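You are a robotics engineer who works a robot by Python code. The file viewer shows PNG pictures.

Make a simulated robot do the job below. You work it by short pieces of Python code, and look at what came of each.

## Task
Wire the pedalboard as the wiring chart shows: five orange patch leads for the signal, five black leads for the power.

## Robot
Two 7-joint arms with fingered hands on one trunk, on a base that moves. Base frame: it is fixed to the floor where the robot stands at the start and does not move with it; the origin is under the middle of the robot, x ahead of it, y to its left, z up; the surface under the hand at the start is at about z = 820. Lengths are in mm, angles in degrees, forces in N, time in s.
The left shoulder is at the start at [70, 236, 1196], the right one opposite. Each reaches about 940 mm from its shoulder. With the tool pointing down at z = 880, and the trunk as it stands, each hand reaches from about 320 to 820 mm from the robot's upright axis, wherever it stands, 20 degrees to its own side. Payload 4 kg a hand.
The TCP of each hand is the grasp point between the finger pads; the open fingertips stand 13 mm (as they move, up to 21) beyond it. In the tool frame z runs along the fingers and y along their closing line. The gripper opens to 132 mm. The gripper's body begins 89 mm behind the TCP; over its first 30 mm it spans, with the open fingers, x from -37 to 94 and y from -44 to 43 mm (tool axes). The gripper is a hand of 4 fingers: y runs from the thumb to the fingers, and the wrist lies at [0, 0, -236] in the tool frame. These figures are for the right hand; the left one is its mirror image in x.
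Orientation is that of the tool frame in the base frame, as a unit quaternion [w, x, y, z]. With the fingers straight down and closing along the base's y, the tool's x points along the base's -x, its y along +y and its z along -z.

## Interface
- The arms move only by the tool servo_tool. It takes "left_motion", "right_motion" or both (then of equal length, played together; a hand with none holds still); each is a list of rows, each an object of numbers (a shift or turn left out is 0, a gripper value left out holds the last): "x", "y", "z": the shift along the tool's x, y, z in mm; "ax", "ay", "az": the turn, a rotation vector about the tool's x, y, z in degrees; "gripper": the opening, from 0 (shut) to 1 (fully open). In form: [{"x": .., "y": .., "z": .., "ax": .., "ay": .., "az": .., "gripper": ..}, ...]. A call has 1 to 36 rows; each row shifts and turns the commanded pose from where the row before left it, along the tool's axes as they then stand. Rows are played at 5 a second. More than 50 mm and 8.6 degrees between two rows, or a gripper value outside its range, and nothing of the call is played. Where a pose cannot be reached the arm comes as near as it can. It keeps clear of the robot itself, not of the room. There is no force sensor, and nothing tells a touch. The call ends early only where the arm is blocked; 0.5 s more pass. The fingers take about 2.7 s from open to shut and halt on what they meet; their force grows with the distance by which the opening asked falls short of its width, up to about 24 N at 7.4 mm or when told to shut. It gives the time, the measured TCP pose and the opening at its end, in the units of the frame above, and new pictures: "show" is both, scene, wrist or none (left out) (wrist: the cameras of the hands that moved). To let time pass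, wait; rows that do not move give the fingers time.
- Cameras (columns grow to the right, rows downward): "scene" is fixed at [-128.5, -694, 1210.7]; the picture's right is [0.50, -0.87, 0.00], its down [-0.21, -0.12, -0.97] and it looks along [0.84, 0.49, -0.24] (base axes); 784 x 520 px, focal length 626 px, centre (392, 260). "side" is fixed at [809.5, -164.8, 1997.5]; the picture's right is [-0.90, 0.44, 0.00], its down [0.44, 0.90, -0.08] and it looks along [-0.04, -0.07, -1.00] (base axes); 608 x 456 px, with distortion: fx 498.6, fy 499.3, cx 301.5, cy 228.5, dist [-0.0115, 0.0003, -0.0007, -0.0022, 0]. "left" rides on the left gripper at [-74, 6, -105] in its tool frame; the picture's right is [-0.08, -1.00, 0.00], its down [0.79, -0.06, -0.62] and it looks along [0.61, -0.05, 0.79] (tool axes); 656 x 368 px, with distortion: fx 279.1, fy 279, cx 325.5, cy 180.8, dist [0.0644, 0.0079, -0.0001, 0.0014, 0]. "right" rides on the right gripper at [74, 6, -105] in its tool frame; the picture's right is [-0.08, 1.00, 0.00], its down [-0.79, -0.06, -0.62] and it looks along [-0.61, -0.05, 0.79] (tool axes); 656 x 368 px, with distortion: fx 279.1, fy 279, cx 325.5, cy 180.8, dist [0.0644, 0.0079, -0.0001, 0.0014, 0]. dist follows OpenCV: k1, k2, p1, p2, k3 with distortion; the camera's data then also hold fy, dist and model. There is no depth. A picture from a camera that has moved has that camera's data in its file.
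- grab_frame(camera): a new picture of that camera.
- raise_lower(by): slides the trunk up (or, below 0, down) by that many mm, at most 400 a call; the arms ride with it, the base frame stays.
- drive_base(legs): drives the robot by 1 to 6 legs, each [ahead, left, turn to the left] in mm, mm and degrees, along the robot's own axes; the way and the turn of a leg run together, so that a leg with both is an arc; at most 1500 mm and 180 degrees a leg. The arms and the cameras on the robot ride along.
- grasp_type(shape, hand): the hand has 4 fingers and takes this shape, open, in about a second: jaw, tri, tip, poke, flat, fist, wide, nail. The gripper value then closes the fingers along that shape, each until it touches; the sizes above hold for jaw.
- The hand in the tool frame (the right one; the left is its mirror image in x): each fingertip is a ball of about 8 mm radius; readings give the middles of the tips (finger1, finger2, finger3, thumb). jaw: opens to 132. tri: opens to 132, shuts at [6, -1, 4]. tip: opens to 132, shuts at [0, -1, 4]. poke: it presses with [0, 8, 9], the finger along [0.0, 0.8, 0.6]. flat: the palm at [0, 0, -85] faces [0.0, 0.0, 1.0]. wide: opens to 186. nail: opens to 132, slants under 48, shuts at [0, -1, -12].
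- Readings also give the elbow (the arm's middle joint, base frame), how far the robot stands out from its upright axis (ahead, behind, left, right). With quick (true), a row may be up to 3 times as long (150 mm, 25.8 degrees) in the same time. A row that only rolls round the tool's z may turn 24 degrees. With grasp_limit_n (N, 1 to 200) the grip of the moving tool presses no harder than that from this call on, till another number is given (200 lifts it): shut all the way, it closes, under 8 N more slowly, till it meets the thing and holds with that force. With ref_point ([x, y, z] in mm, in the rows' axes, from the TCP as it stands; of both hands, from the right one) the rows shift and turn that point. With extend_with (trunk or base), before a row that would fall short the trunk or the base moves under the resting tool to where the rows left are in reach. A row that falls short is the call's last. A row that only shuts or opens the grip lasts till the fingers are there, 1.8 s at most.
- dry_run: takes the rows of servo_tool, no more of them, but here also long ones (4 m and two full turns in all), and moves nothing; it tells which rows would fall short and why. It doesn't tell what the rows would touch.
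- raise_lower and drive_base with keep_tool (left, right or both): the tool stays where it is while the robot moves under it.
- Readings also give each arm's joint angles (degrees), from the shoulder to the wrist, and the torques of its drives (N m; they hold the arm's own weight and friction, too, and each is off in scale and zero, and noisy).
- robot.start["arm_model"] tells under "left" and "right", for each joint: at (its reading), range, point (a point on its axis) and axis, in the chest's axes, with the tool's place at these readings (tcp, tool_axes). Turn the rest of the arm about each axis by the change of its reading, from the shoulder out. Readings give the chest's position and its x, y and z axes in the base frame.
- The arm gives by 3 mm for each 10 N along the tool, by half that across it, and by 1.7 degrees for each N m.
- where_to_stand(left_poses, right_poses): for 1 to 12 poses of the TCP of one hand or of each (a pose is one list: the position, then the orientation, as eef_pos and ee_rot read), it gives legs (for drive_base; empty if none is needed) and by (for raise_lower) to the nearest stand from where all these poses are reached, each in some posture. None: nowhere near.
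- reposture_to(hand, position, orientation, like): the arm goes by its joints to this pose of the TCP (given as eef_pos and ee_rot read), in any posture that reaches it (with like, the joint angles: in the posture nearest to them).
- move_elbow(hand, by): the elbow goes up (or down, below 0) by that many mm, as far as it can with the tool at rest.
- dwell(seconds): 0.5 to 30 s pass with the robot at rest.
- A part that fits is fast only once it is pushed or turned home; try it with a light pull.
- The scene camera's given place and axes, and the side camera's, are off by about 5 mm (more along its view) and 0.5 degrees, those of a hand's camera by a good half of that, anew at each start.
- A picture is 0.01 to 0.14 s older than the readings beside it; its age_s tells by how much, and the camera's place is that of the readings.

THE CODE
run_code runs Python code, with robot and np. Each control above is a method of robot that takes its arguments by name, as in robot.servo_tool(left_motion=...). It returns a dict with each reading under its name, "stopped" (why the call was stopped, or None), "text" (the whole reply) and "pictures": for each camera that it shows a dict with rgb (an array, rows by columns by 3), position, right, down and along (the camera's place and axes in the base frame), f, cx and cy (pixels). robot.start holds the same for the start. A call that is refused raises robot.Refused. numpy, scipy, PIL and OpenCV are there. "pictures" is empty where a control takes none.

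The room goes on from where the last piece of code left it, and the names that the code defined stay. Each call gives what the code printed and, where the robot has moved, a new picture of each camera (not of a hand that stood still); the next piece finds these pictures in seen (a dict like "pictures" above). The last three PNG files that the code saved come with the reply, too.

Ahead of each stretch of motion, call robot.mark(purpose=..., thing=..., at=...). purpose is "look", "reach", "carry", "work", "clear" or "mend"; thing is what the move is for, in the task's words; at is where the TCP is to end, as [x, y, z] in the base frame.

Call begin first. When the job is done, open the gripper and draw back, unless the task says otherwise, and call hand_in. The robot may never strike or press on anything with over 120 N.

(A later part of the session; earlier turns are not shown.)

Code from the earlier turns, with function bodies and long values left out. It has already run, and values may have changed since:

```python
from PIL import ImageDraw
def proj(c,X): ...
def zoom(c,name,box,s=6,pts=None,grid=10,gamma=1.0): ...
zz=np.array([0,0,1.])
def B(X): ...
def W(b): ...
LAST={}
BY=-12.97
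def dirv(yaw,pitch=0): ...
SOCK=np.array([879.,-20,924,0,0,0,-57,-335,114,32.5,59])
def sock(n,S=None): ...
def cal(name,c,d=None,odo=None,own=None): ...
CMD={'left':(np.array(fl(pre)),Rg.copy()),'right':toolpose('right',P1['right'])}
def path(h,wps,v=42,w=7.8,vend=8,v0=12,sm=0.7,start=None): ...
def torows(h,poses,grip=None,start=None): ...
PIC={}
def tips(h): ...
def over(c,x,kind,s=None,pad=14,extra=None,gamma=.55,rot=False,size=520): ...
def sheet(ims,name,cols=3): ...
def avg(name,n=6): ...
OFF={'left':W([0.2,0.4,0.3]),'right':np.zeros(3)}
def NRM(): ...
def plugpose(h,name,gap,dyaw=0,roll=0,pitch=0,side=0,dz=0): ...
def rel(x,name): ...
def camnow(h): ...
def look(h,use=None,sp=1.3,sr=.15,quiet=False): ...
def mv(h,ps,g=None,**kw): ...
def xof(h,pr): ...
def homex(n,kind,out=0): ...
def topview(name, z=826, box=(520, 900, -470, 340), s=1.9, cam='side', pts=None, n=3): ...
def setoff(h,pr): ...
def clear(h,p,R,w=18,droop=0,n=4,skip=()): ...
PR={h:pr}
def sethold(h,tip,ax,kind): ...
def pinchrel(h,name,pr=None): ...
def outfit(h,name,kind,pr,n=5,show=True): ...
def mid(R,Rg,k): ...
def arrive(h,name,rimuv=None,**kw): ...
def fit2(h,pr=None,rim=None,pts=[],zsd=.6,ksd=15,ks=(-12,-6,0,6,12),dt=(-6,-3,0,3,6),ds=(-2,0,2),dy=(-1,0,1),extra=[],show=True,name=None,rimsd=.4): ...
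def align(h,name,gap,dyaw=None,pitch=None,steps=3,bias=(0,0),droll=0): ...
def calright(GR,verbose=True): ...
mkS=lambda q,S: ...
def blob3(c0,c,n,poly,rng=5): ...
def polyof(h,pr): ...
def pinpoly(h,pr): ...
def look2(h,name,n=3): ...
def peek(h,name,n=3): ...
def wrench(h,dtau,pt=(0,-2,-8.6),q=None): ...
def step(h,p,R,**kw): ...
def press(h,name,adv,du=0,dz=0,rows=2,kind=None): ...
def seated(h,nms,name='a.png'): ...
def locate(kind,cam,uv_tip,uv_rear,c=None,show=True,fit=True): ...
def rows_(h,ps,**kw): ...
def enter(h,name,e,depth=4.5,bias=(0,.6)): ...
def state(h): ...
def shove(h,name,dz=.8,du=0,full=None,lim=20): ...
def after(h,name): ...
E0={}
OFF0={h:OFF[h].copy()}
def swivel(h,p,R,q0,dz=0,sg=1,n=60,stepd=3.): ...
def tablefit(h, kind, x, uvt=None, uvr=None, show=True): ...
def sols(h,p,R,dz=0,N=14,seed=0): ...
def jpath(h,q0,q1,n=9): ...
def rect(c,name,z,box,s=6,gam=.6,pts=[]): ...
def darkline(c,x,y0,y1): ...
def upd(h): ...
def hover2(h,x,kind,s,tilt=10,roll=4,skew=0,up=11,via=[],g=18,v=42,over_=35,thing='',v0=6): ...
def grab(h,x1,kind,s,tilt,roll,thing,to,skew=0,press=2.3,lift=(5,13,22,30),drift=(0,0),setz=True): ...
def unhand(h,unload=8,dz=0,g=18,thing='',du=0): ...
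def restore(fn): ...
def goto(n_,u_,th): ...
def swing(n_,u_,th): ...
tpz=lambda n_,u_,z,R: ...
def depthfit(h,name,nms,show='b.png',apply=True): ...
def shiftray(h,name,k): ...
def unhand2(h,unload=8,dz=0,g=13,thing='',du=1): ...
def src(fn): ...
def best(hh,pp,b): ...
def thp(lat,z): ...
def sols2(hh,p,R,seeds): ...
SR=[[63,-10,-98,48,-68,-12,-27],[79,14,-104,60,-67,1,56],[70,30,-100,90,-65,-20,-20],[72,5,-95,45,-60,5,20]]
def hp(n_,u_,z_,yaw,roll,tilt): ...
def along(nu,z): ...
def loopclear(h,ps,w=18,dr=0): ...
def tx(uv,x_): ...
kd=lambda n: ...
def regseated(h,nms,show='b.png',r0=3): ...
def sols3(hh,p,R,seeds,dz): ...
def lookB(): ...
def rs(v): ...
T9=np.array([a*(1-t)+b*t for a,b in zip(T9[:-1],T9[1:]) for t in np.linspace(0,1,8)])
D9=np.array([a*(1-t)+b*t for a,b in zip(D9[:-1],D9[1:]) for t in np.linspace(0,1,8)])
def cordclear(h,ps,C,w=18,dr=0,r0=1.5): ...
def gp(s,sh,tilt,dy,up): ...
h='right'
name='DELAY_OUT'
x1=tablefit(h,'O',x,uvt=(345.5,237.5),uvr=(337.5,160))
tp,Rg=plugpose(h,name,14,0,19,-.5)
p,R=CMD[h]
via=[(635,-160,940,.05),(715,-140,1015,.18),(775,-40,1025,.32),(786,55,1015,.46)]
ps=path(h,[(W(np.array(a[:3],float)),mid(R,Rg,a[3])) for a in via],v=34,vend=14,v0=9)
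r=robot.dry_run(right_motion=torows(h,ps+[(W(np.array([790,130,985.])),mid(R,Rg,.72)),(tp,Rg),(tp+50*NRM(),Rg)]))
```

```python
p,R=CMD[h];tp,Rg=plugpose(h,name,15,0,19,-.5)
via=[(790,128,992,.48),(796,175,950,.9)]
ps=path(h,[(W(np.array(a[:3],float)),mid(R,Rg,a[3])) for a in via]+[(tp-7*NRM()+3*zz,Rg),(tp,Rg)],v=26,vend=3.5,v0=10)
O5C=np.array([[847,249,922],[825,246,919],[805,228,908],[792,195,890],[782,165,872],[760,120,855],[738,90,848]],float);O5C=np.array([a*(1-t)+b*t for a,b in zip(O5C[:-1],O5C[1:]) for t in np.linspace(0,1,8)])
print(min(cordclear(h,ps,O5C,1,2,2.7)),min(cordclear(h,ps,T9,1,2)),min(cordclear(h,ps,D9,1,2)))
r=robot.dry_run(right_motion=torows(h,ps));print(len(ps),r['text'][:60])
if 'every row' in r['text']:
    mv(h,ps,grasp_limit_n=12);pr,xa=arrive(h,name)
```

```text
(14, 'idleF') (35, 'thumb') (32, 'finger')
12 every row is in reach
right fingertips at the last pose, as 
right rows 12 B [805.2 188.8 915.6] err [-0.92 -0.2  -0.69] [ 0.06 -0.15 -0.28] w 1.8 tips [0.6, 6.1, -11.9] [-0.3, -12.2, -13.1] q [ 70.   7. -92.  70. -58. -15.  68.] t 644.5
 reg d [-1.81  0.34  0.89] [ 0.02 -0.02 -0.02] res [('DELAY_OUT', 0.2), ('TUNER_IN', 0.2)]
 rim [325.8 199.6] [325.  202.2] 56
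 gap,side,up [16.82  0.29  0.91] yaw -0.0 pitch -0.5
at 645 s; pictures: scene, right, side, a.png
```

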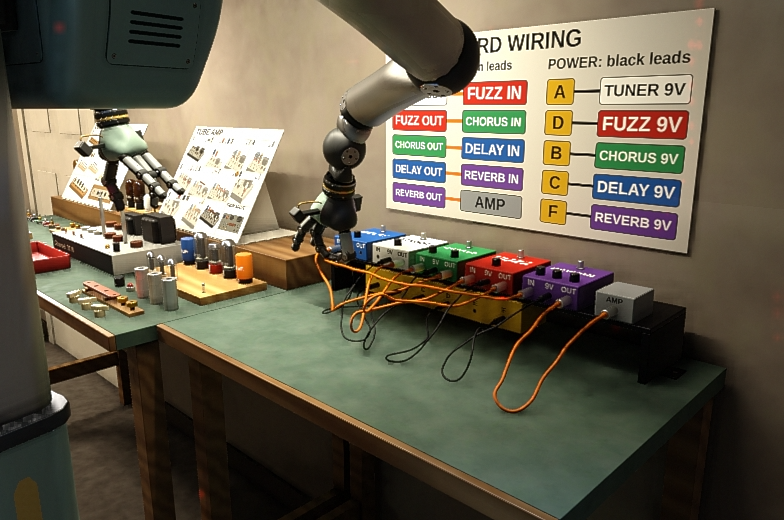

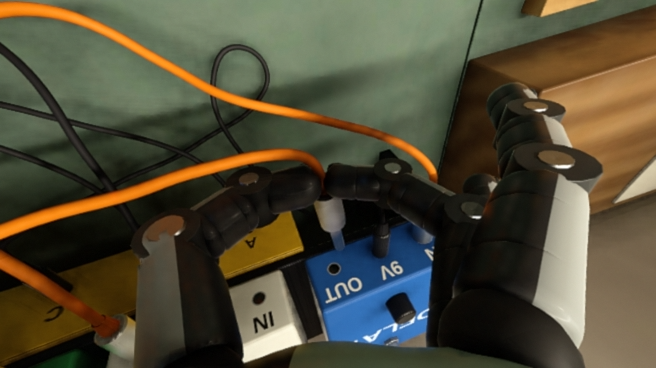

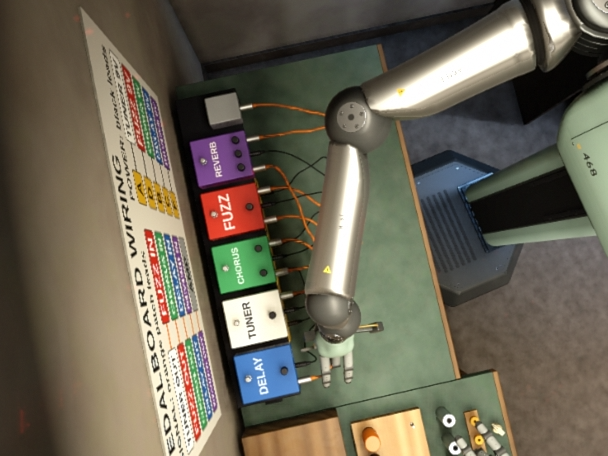

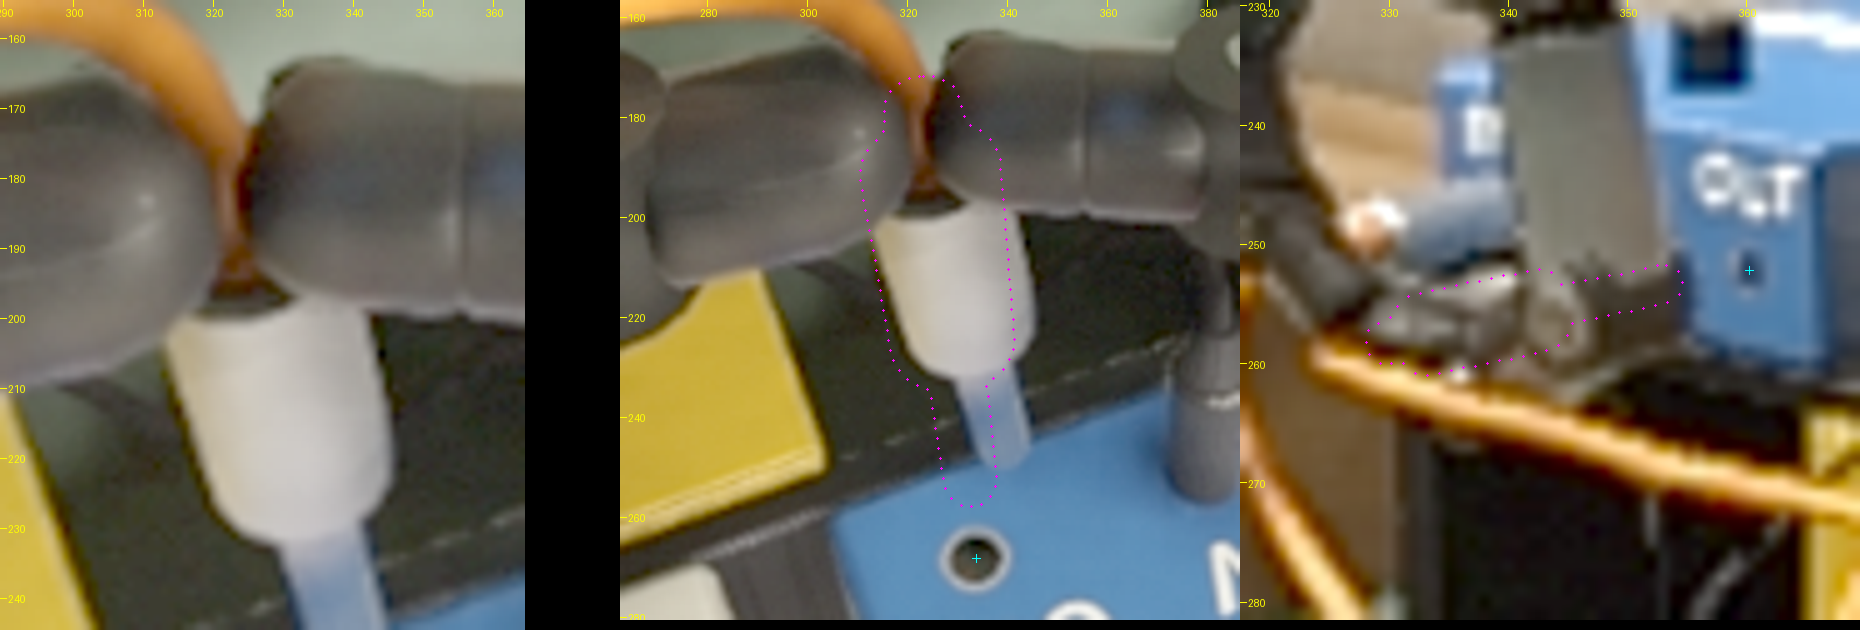

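```python
xh=fit2(h,rim=(325,199.8),ks=(2,4,6,8),dt=(2,4,6,8,10),ds=(-2,0,2),dy=(-.7,0,.7),zsd=.4,name=name,ksd=8,rimsd=.7)
cs=cal('scene',avg('scene',6));zoom(cs,'b.png',[300,220,560,380],6,gamma=.8,grid=20)
cd=cal('side',avg('side',6));rect(cd,'c.png',922,(700,900,-300,280),s=2.7)
```

```text
fit tip [870.5 189.6 920.7] yaw 5.4 pitch -1.9 [] sd [0.7 0.1 0.7 0.3 0.6] [(110, 0.19)]
 in hand: tip [-66.2   3.4   2.5] s 67.4 axis [-4.  -7.6] tilt 8.7 skew 6.2 priors [-0.5 -0.6  0.8 -0.2]
 gap,side,up [16.86  6.05 -1.08] yaw 6.2 pitch -1.9
at 645 s; pictures: a.png, b.png, c.png
```

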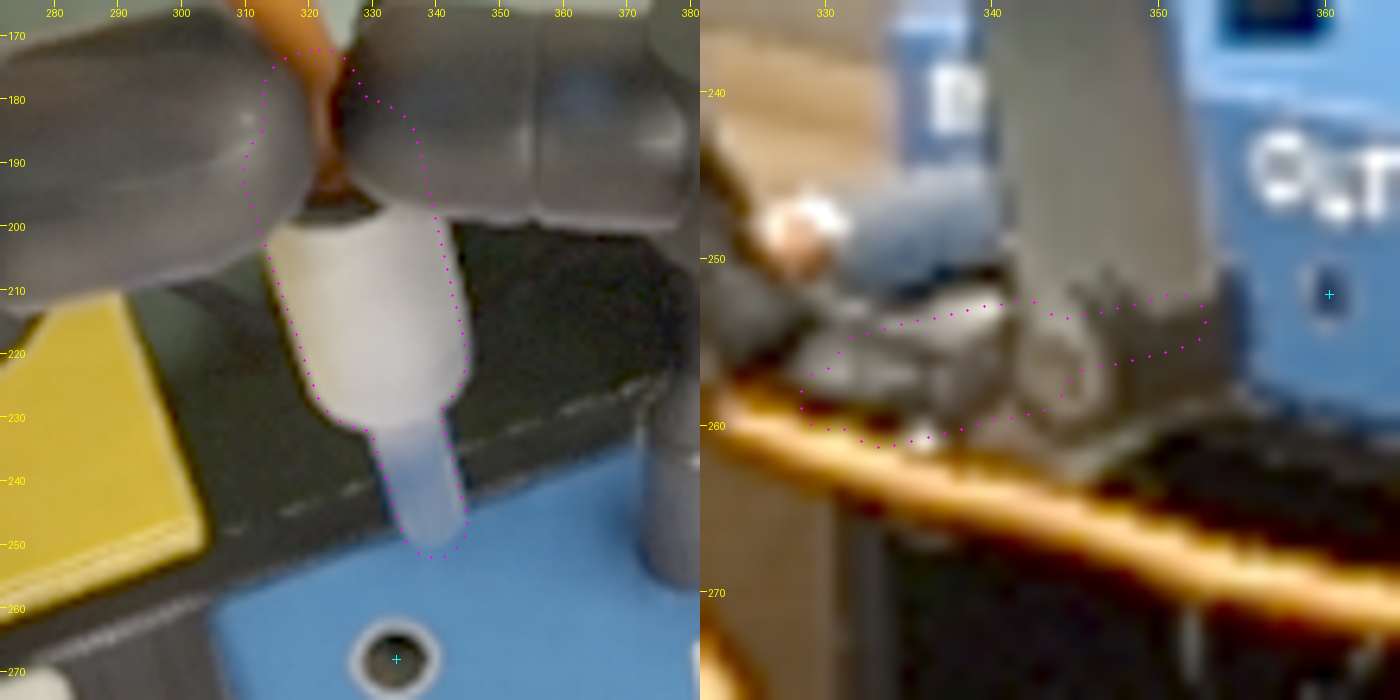

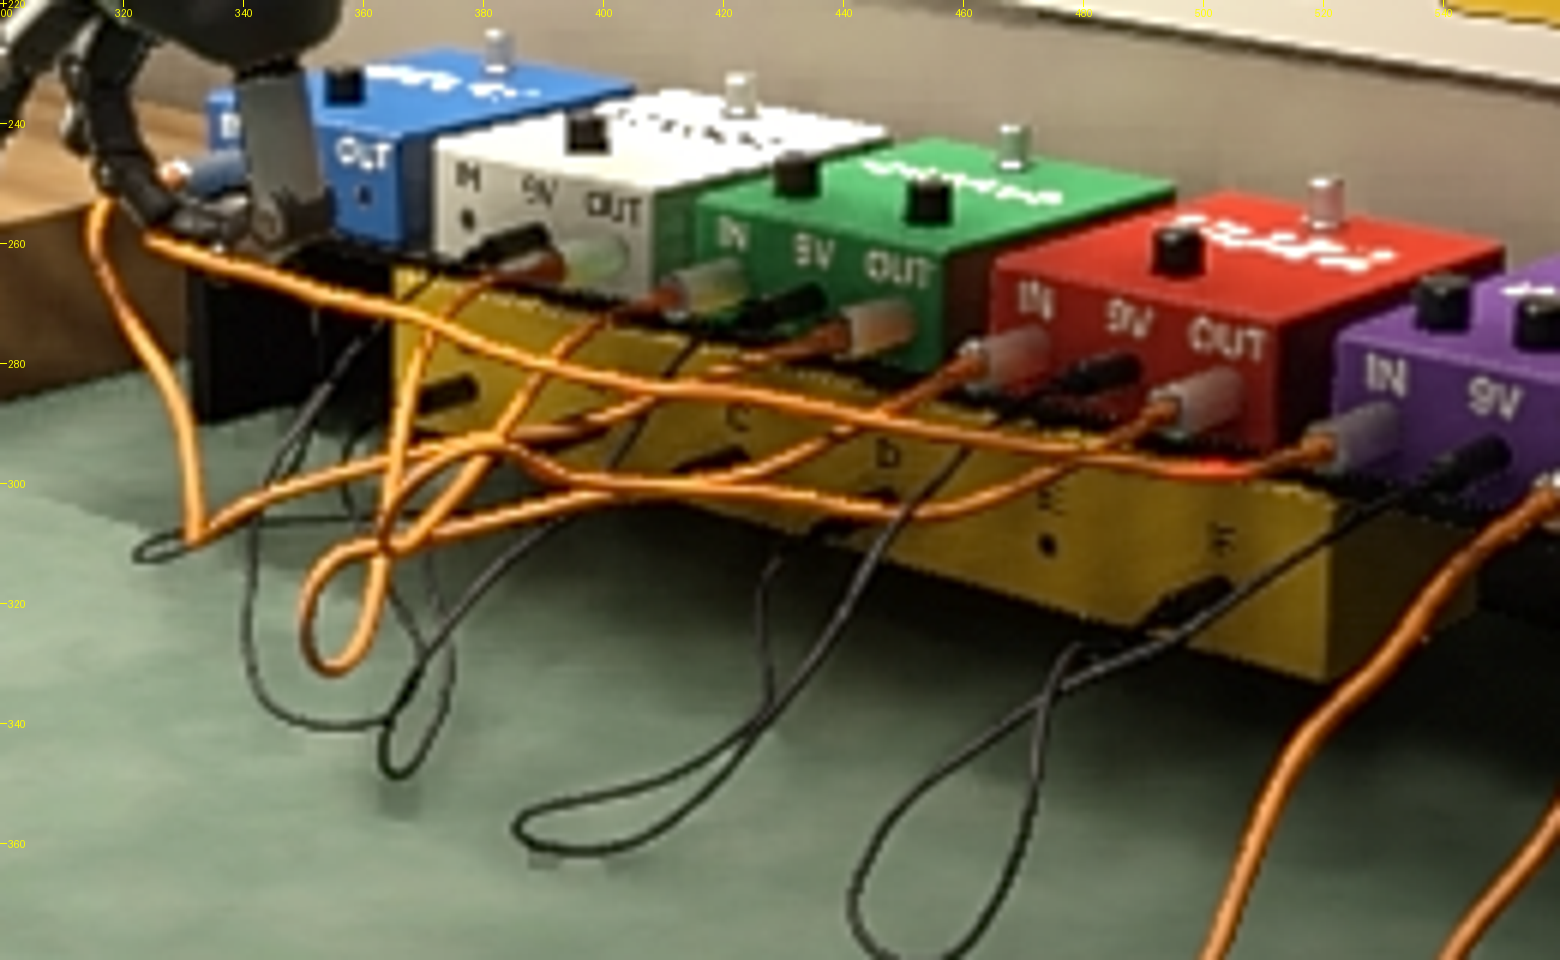

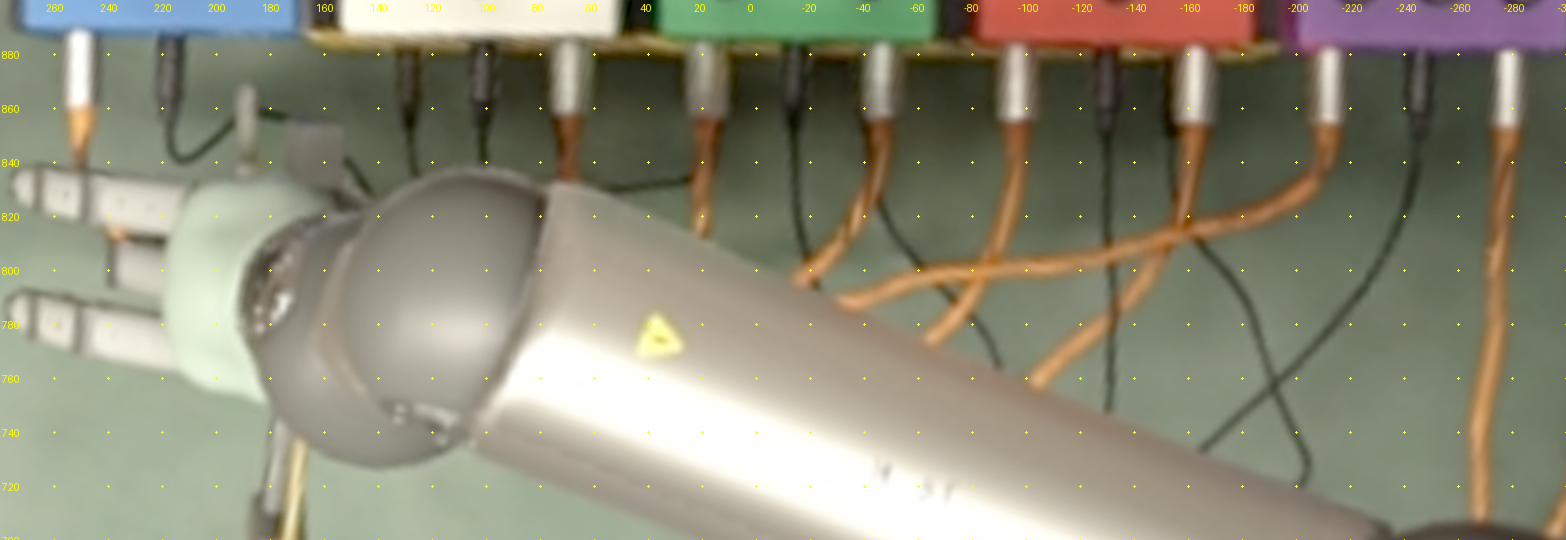

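```python
cd=cal('side',avg('side',12));xh=xof(h,PR[h]);print(B(xh[:3]).round(1),xh[3]-BY,xh[4])
im=rect(cd,None,922,(825,895,170,262),s=14,gam=1);d=ImageDraw.Draw(im)
for xx,col in((xh,(255,0,255)),(homex('DELAY_IN','O'),(0,255,255)),(homex('DELAY_9V','B'),(0,255,255))):
    for s_ in range(0,58,4):
        b=B(xx[:3]-s_*dirv(xx[3],xx[4]));X,Y=(262-b[1])*14,(895-b[0])*14;d.ellipse([X-2,Y-2,X+2,Y+2],fill=col)
im.save('a.png')
k=depthfit(h,name,['DELAY_9V','TUNER_OUT','DELAY_IN','C'],apply=False)
```

```text
[870.5 189.6 920.7] 5.448101197494005 -1.9424955130124628
 best k each {'DELAY_9V': np.float64(-3.0), 'TUNER_OUT': np.float64(-0.5), 'DELAY_IN': np.float64(-3.5), 'C': np.float64(-1.5)} sum -1.5
at 645 s; pictures: a.png, b.png
```

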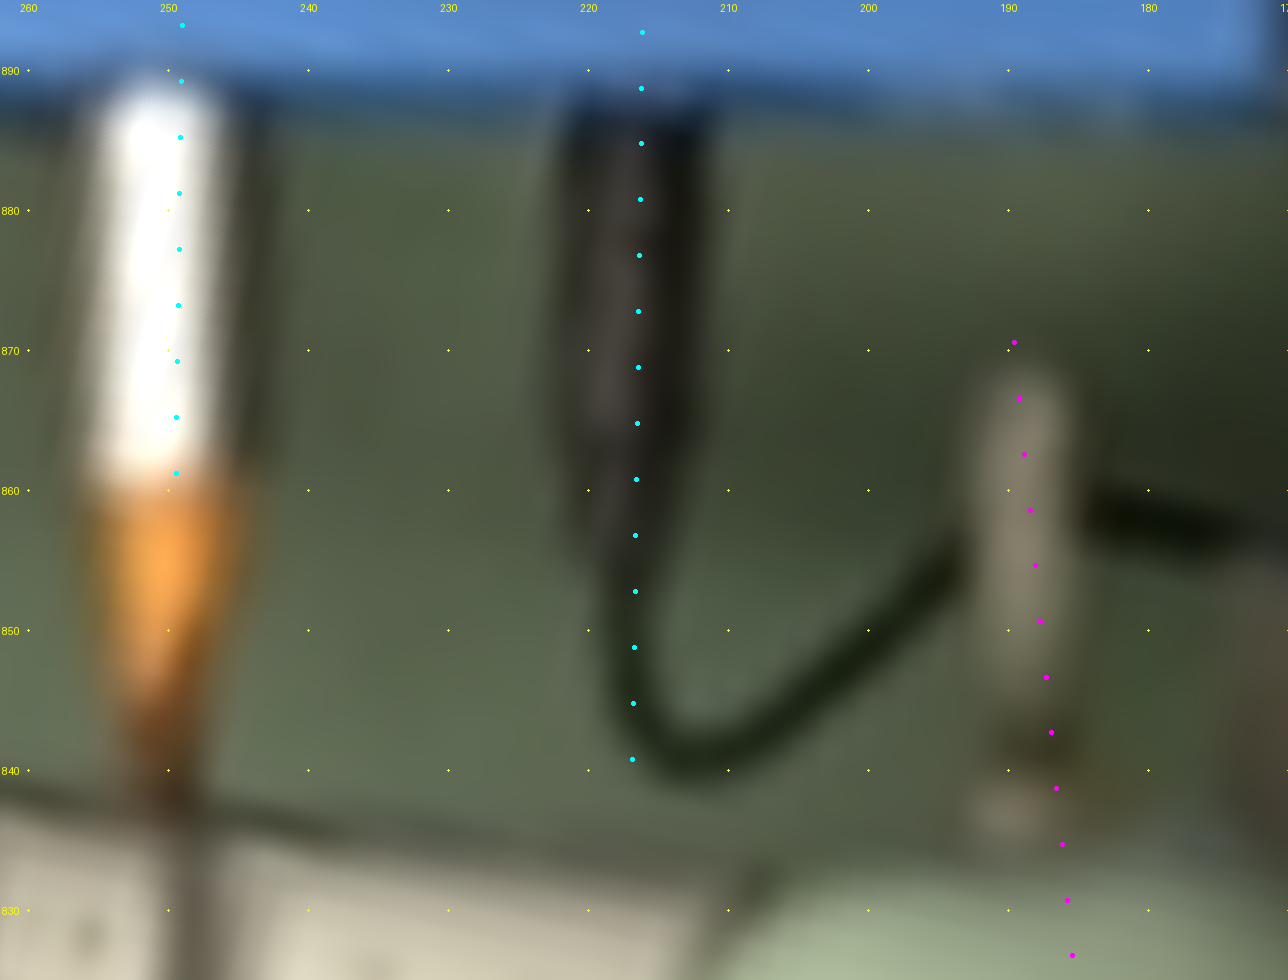

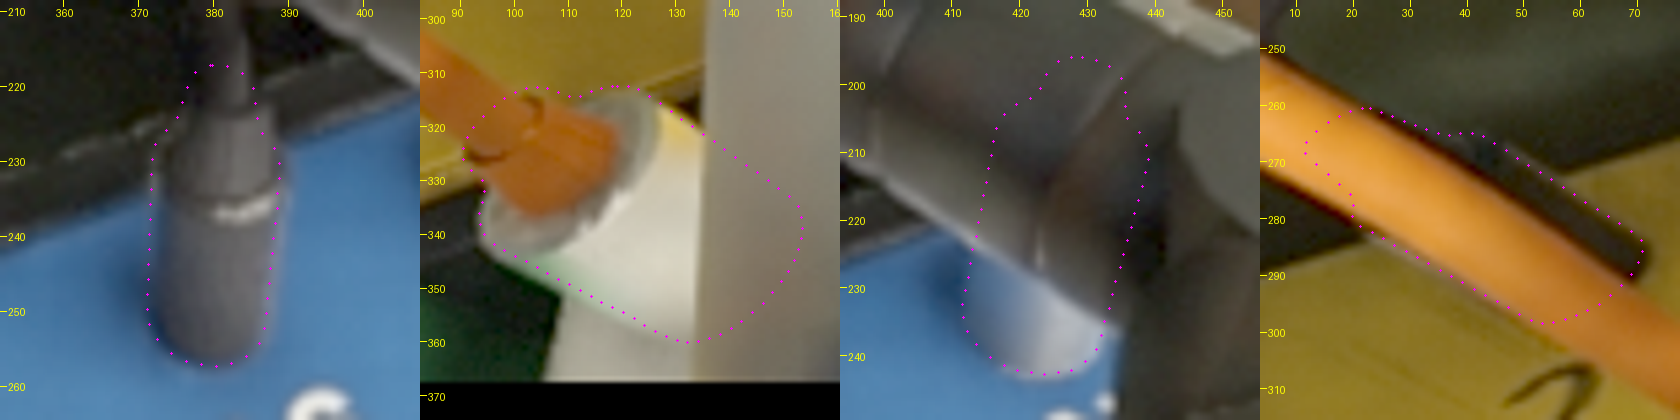

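```python
shiftray(h,name,-1.2);PIC[h]=avg(h,8)
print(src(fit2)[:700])
xh=fit2(h,rim=(325,199.8),ks=(-3,-1.5,0),dt=(-2,0,2),ds=(-1,0,1),dy=(0,.7,1.4),zsd=1.0,name=name,ksd=5,rimsd=.7)
```

```text
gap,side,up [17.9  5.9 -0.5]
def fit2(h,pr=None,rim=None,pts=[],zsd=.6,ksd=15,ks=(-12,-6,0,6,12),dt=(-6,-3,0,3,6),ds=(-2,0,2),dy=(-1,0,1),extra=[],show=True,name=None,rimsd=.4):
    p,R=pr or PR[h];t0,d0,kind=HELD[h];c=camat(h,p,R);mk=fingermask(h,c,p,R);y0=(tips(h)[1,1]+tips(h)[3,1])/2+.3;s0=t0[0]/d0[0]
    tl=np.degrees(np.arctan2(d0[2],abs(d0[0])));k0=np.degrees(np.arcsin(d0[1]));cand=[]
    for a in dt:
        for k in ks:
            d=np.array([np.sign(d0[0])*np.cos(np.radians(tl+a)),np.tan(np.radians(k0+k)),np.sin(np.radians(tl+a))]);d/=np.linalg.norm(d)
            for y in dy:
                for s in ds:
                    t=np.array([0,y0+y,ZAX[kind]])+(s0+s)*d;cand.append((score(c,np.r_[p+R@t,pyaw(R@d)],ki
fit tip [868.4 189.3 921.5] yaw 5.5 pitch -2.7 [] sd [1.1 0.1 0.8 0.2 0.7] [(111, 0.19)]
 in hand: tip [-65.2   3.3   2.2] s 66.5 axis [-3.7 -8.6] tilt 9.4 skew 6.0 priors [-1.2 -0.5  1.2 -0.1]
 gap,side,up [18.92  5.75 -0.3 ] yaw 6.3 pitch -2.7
at 645 s; pictures: a.png
```

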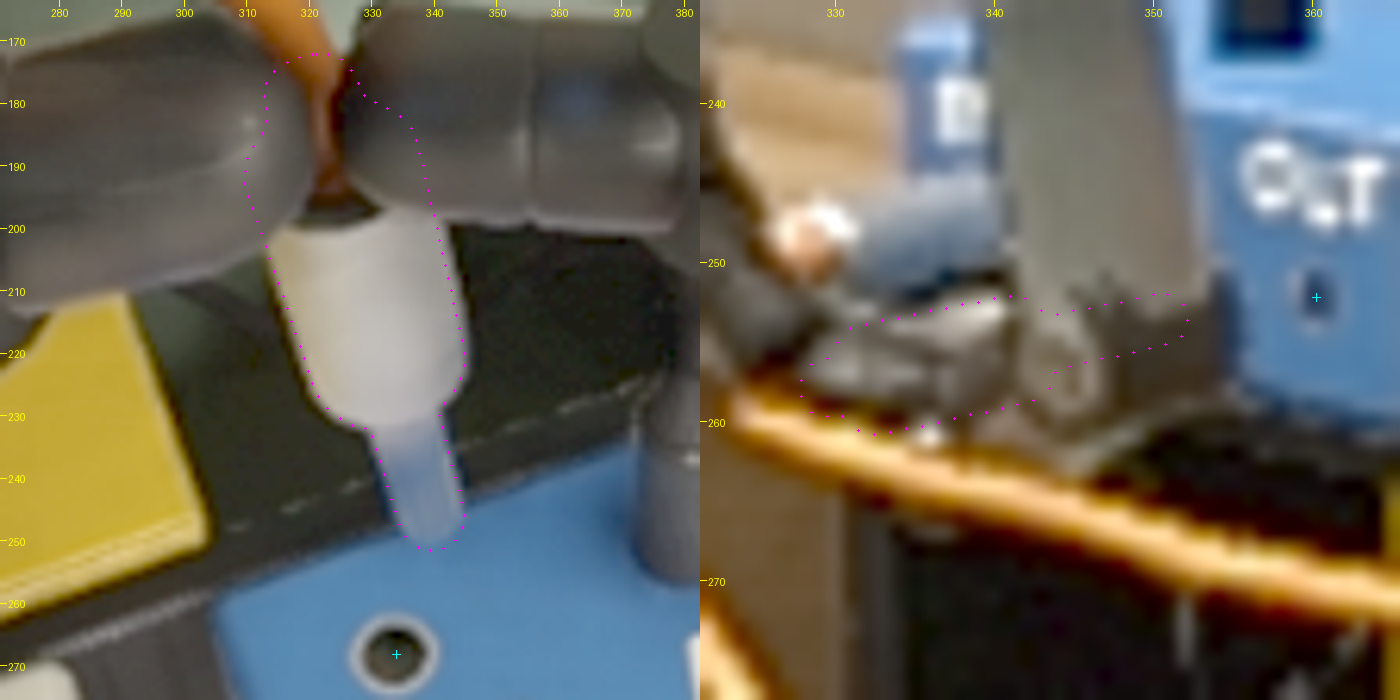

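```python
sethold(h,[-66,3.4,2.4],[-3.2,-7.9],'O');xx=xof(h,PR[h]);print(rel(xx,name).round(2),xx[3]-BY-SOCK[3],xx[4])
ps,cl=align(h,name,5,1.0,-.5,4,(0,.3))
r=robot.dry_run(**{h+'_motion':torows(h,ps+[(ps[-1][0]+44*NRM(),ps[-1][1])])});print(r['text'][:50])
if 'every row' in r['text'] and cl>-1:
    mv(h,ps);pr,xa,e=peek(h,name)
    cd=cal('side',avg('side',12))
    im=rect(cd,None,922,(825,895,160,262),s=12,gam=1);d=ImageDraw.Draw(im)
    for xx,col in((xa,(255,0,255)),(homex('DELAY_IN','O'),(0,255,255)),(homex('DELAY_9V','B'),(0,255,255))):
        for s_ in range(0,58,4):
            b=B(xx[:3]-s_*dirv(xx[3],xx[4]));X,Y=(262-b[1])*12,(895-b[0])*12;d.ellipse([X-2,Y-2,X+2,Y+2],fill=col)
    im.save('b.png')
```

```text
[18.11  5.91 -0.36] 5.705605037885653 -2.298116578616231
 clearance at home [(('pedals', 'idleF'), -1.4), (('DELAY_IN', 'idleF'), 6.6), (('knobs', 'idleF'), 7.6), (('DELAY_9V', 'finger'), 9.7)]
every row is in reach
right fingertips at the last
at 645 s; pictures: scene, side
```

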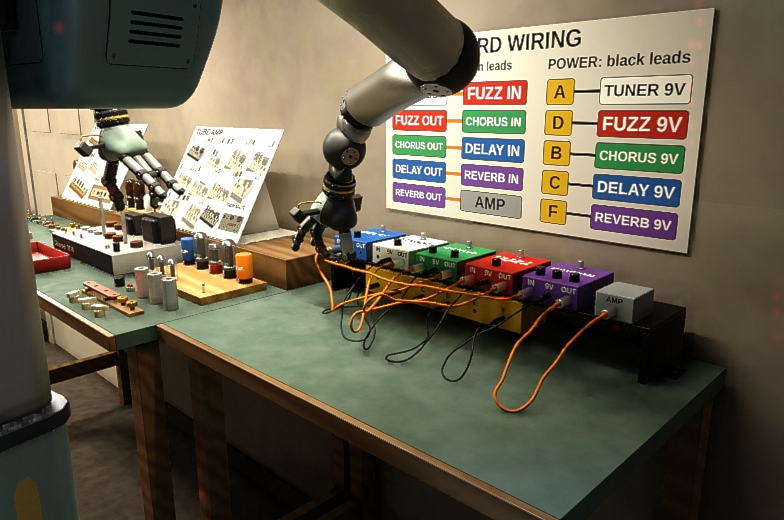

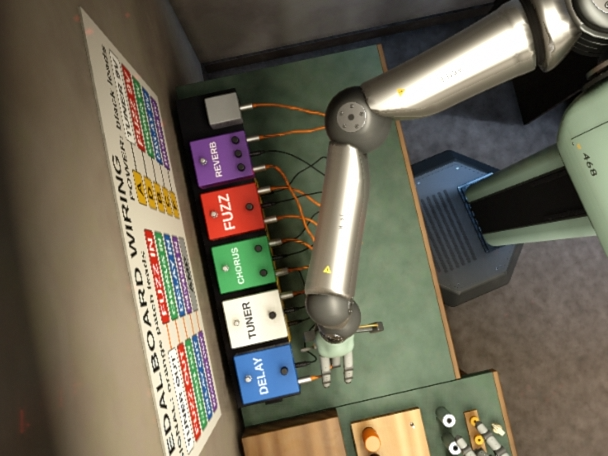

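```python
ps,cl=align(h,name,5,2.3,-.8,4,(0,.3),droll=3)
r=robot.dry_run(**{h+'_motion':torows(h,ps+[(ps[-1][0]+44*NRM(),ps[-1][1])])});print(r['text'][:50])
def sideview(xa,fn='b.png'):
    cd=cal('side',avg('side',12))
    im=rect(cd,None,922,(825,895,160,262),s=12,gam=1);d=ImageDraw.Draw(im)
    for xx,col in((xa,(255,0,255)),(homex('DELAY_IN','O'),(0,255,255)),(homex('DELAY_9V','B'),(0,255,255))):
        for s_ in range(0,58,4):
            b=B(xx[:3]-s_*dirv(xx[3],xx[4]));X,Y=(262-b[1])*12,(895-b[0])*12;d.ellipse([X-2,Y-2,X+2,Y+2],fill=col)
    im.save(fn)
if 'every row' in r['text'] and cl>-1:
    mv(h,ps);pr,xa,e=peek(h,name);sideview(xa)
```

```text
clearance at home [(('pedals', 'idleF'), 0.2), (('knobs', 'idleF'), 8.7), (('DELAY_IN', 'idleF'), 9.6), (('DELAY_9V', 'finger'), 12.3)]
every row is in reach
right fingertips at the last
right rows 4 B [817.9 186.3 914.7] err [-1.44 -0.84 -0.81] [ 0.1   0.11 -0.32] w 1.8 tips [0.6, 6.1, -11.9] [-0.3, -12.2, -13.1] q [ 68.   9. -91.  71. -54. -17.  69.] t 645.7
 reg d [-0.35  0.7  -0.84] [0.01 0.01 0.01] res [('TUNER_IN', 0.0)]
 target (array([-0.5, -0.2]), 0.07368910650421616, 30, 0.88)
 reg d [-0.77  0.89 -0.39] [ 0.09  0.01 -0.03] res [('TUNER_IN', 0.2), ('DELAY_OUT', 0.1), ('DELAY_OUT', 0.1), ('DELAY_OUT', 0.1)]
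 gap,side,up [ 5.78  0.86 -0.13] yaw 2.3 pitch -0.8 pinch [72.8 -1.8  0.8] [30.64, -2.41, 7.85, 2.17, 0.91, 0.09, 0.05]
at 646 s; pictures: scene, right, side, a.png, b.png
```

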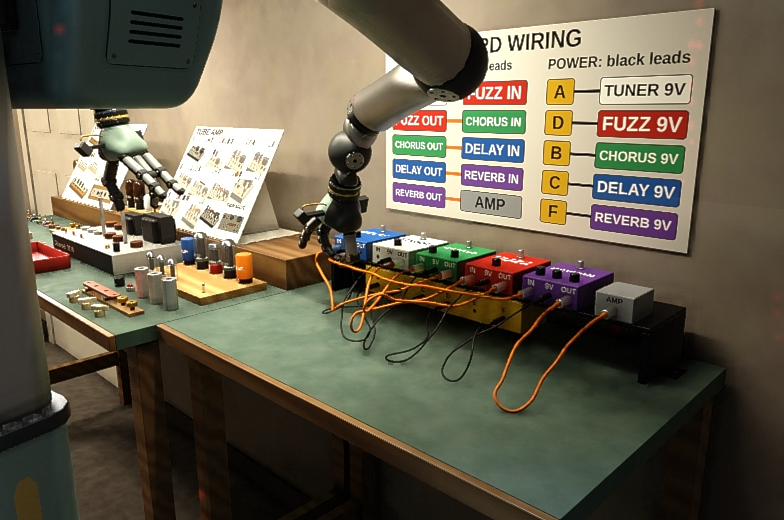

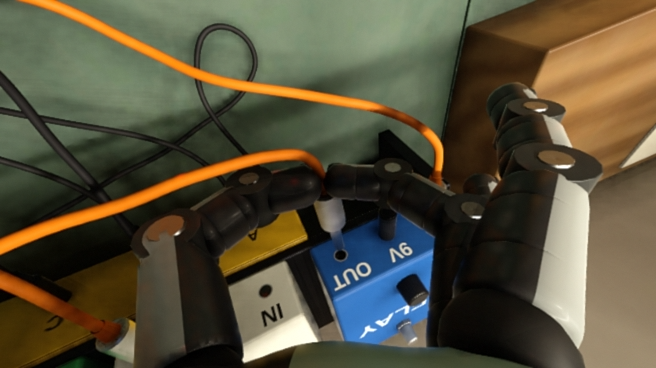

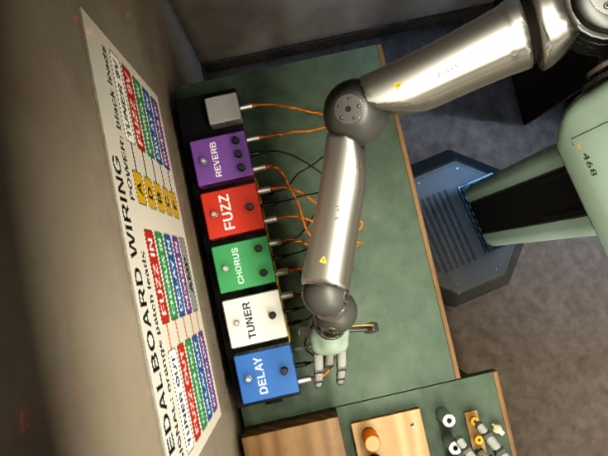

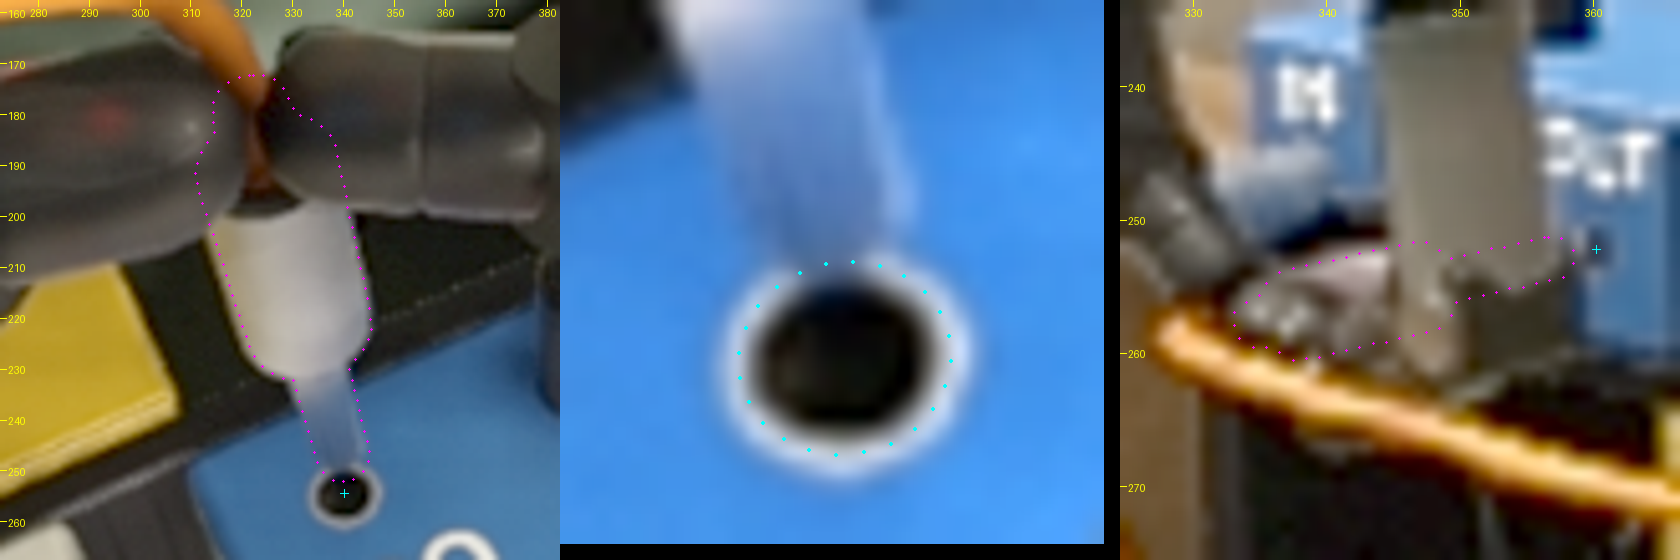

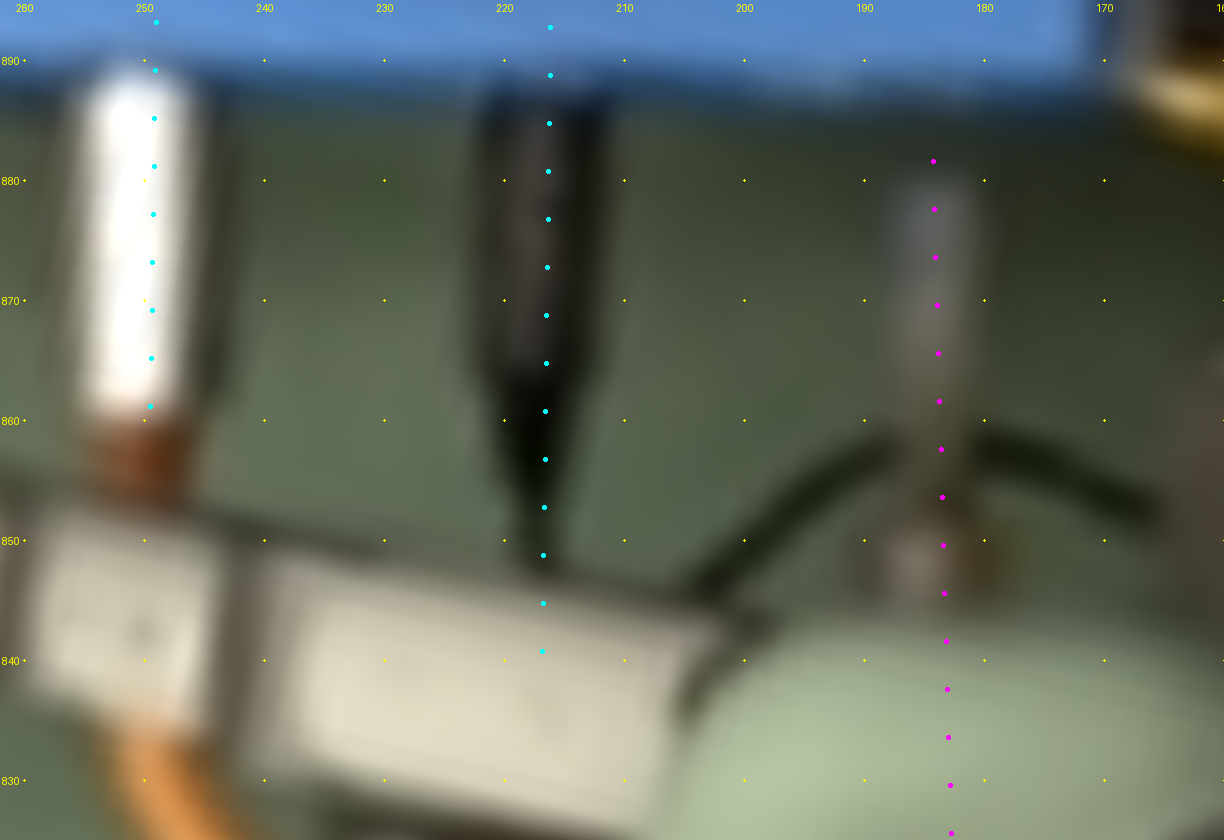

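```python
OFF0[h]=OFF[h].copy();d,lag,F=enter(h,name,e,depth=6,bias=(.3,.4))
PIC[h]=avg(h,3)
zoom(PIC[h],'b.png',[270,140,410,290],6,gamma=.5,grid=20)
if d>3.5 and lag<3:
    ok=shove(h,name,dz=1.2,du=.8);print(ok)
    PIC[h]=avg(h,3)
    zoom(PIC[h],'c.png',[230,120,520,300],5,gamma=.5,grid=20)
```

```text
depth 7.1 lag -1.1 lat [0.4 2.2] F [-1.  -1.   2.2] 646.7
  depth 7.1 lag -1.1 lat [0.4 2.2] F [-1.  -1.   2.2] 646.7
  depth 12.0 lag 3.0 lat [0.9 3. ] F [ 5.1 -0.8  3.3] 647.5
  depth 17.8 lag 6.2 lat [1.6 1.3] F [ 7.  -2.4  7.3] 648.4
  depth 27.5 lag 5.5 lat [1.3 1.7] F [ 7.4 -3.8 10.6] 649.2
  depth 29.2 lag 7.3 lat [1.  1.1] F [ 9.9 -2.4  7.9] 649.9
  depth 29.0 lag 10.0 lat [-0.7 -0.2] F [11.4 -3.   7.4] 650.6
  at the stop
True
at 651 s; pictures: scene, right, side, b.png, c.png
```

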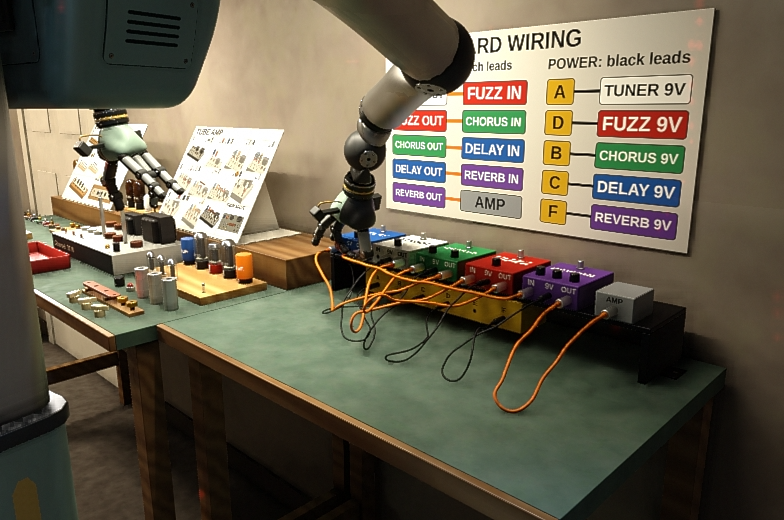

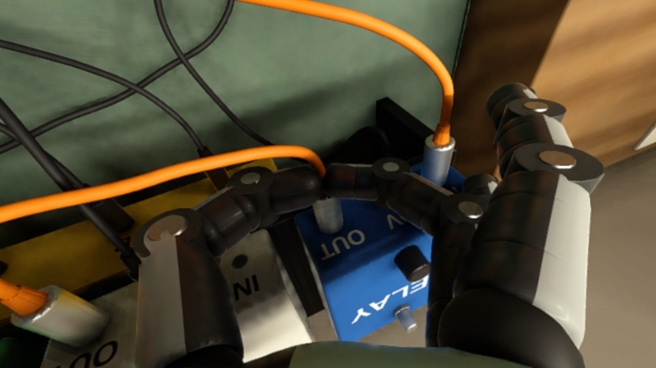

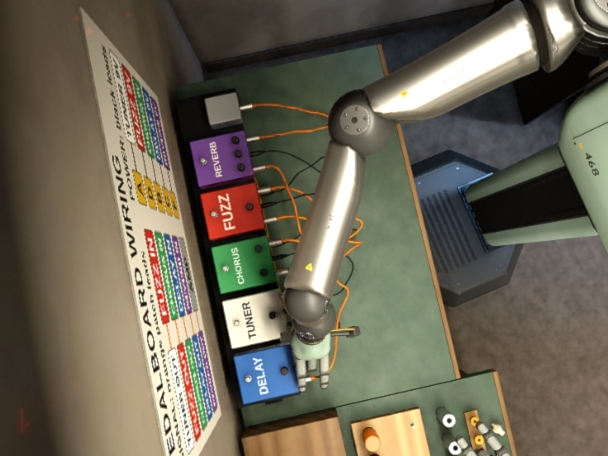

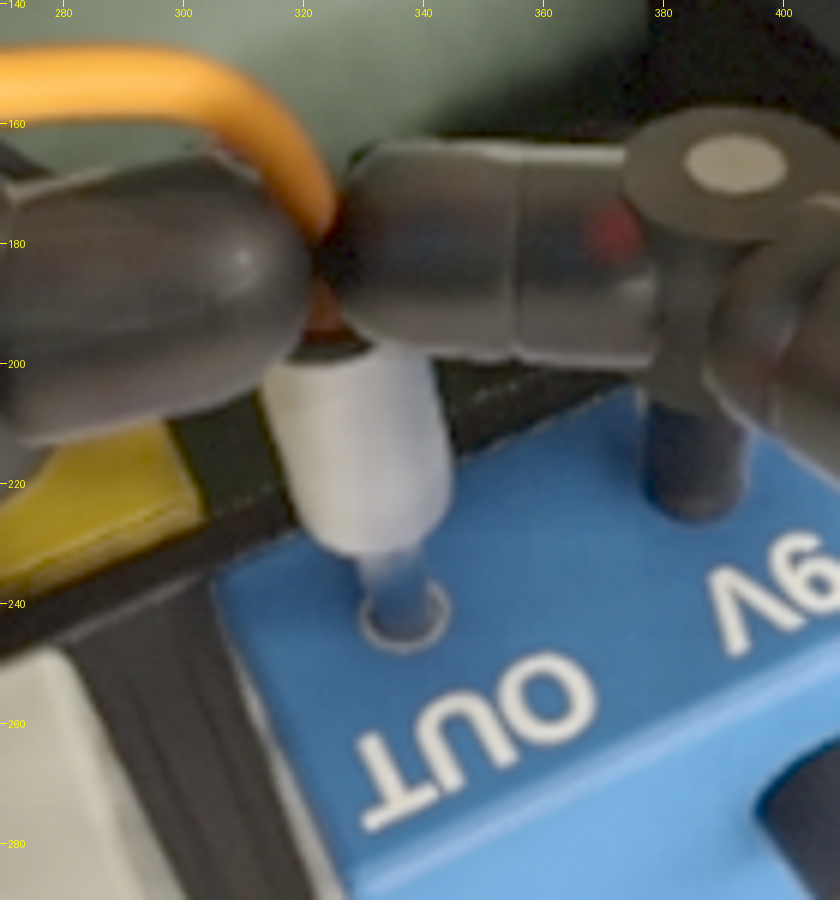

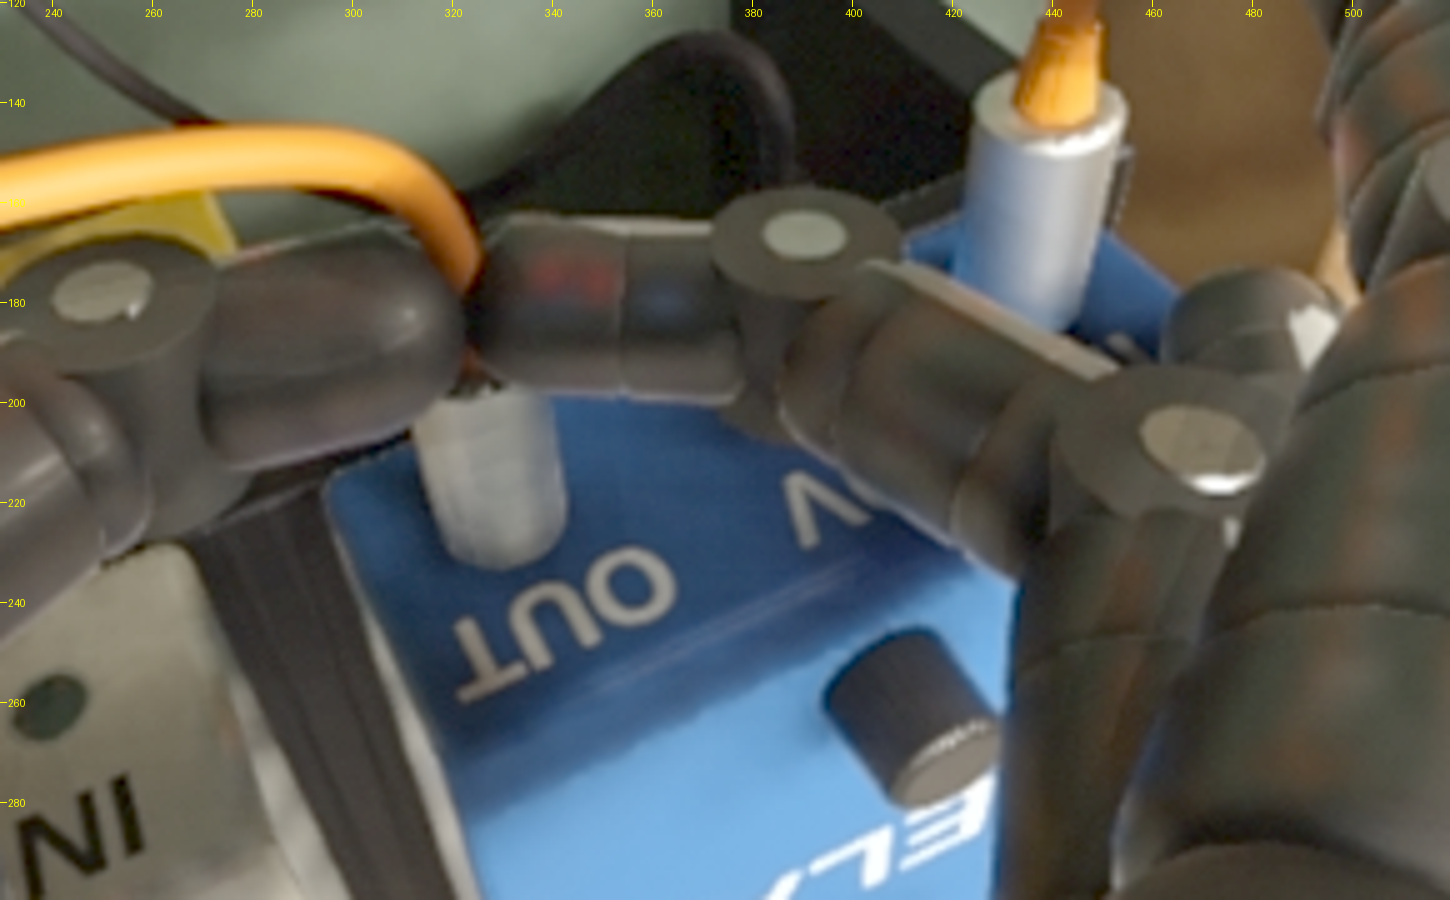

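```python
q=np.array(LAST[h+'_eef_pos']);OFF[h]=OFF0[h]+(q-E0[h][0])-(CMD[h][0]-E0[h][2]);PIC[h]=avg(h,8)
pr0,ob=look(h,use=['TUNER_IN']);setoff(h,pr0)
pr=regseated(h,['DELAY_IN','TUNER_OUT','TUNER_9V','B'],r0=2);PR[h]=pr;setoff(h,pr);print('pinch',pinchrel(h,name).round(1))
c=camnow(h)
sheet([over(c,np.r_[homex(name,'O')[:3]-k*NRM(),homex(name,'O')[3:]],'Ob',size=520,pad=8,gamma=.6,extra=proj(c,sock('TUNER_IN')) if k==4 else None) for k in(0,2,4)],'a.png')
print(tips(h),np.array([B(pr[0]+pr[1]@t) for t in tips(h)]).round(1),B(sock(name)))
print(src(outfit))
```

```text
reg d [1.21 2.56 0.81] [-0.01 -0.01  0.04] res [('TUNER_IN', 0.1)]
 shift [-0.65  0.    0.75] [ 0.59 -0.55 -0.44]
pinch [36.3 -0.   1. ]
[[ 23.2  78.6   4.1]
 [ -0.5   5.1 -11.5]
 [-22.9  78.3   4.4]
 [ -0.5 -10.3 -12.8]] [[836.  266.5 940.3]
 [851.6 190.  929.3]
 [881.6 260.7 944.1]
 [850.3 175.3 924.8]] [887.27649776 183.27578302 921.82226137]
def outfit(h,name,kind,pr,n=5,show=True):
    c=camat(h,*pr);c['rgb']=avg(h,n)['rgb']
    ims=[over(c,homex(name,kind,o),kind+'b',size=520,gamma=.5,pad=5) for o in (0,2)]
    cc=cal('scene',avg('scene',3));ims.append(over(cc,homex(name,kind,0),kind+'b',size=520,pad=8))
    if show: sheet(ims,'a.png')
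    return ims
at 651 s; pictures: b.png, a.png
```

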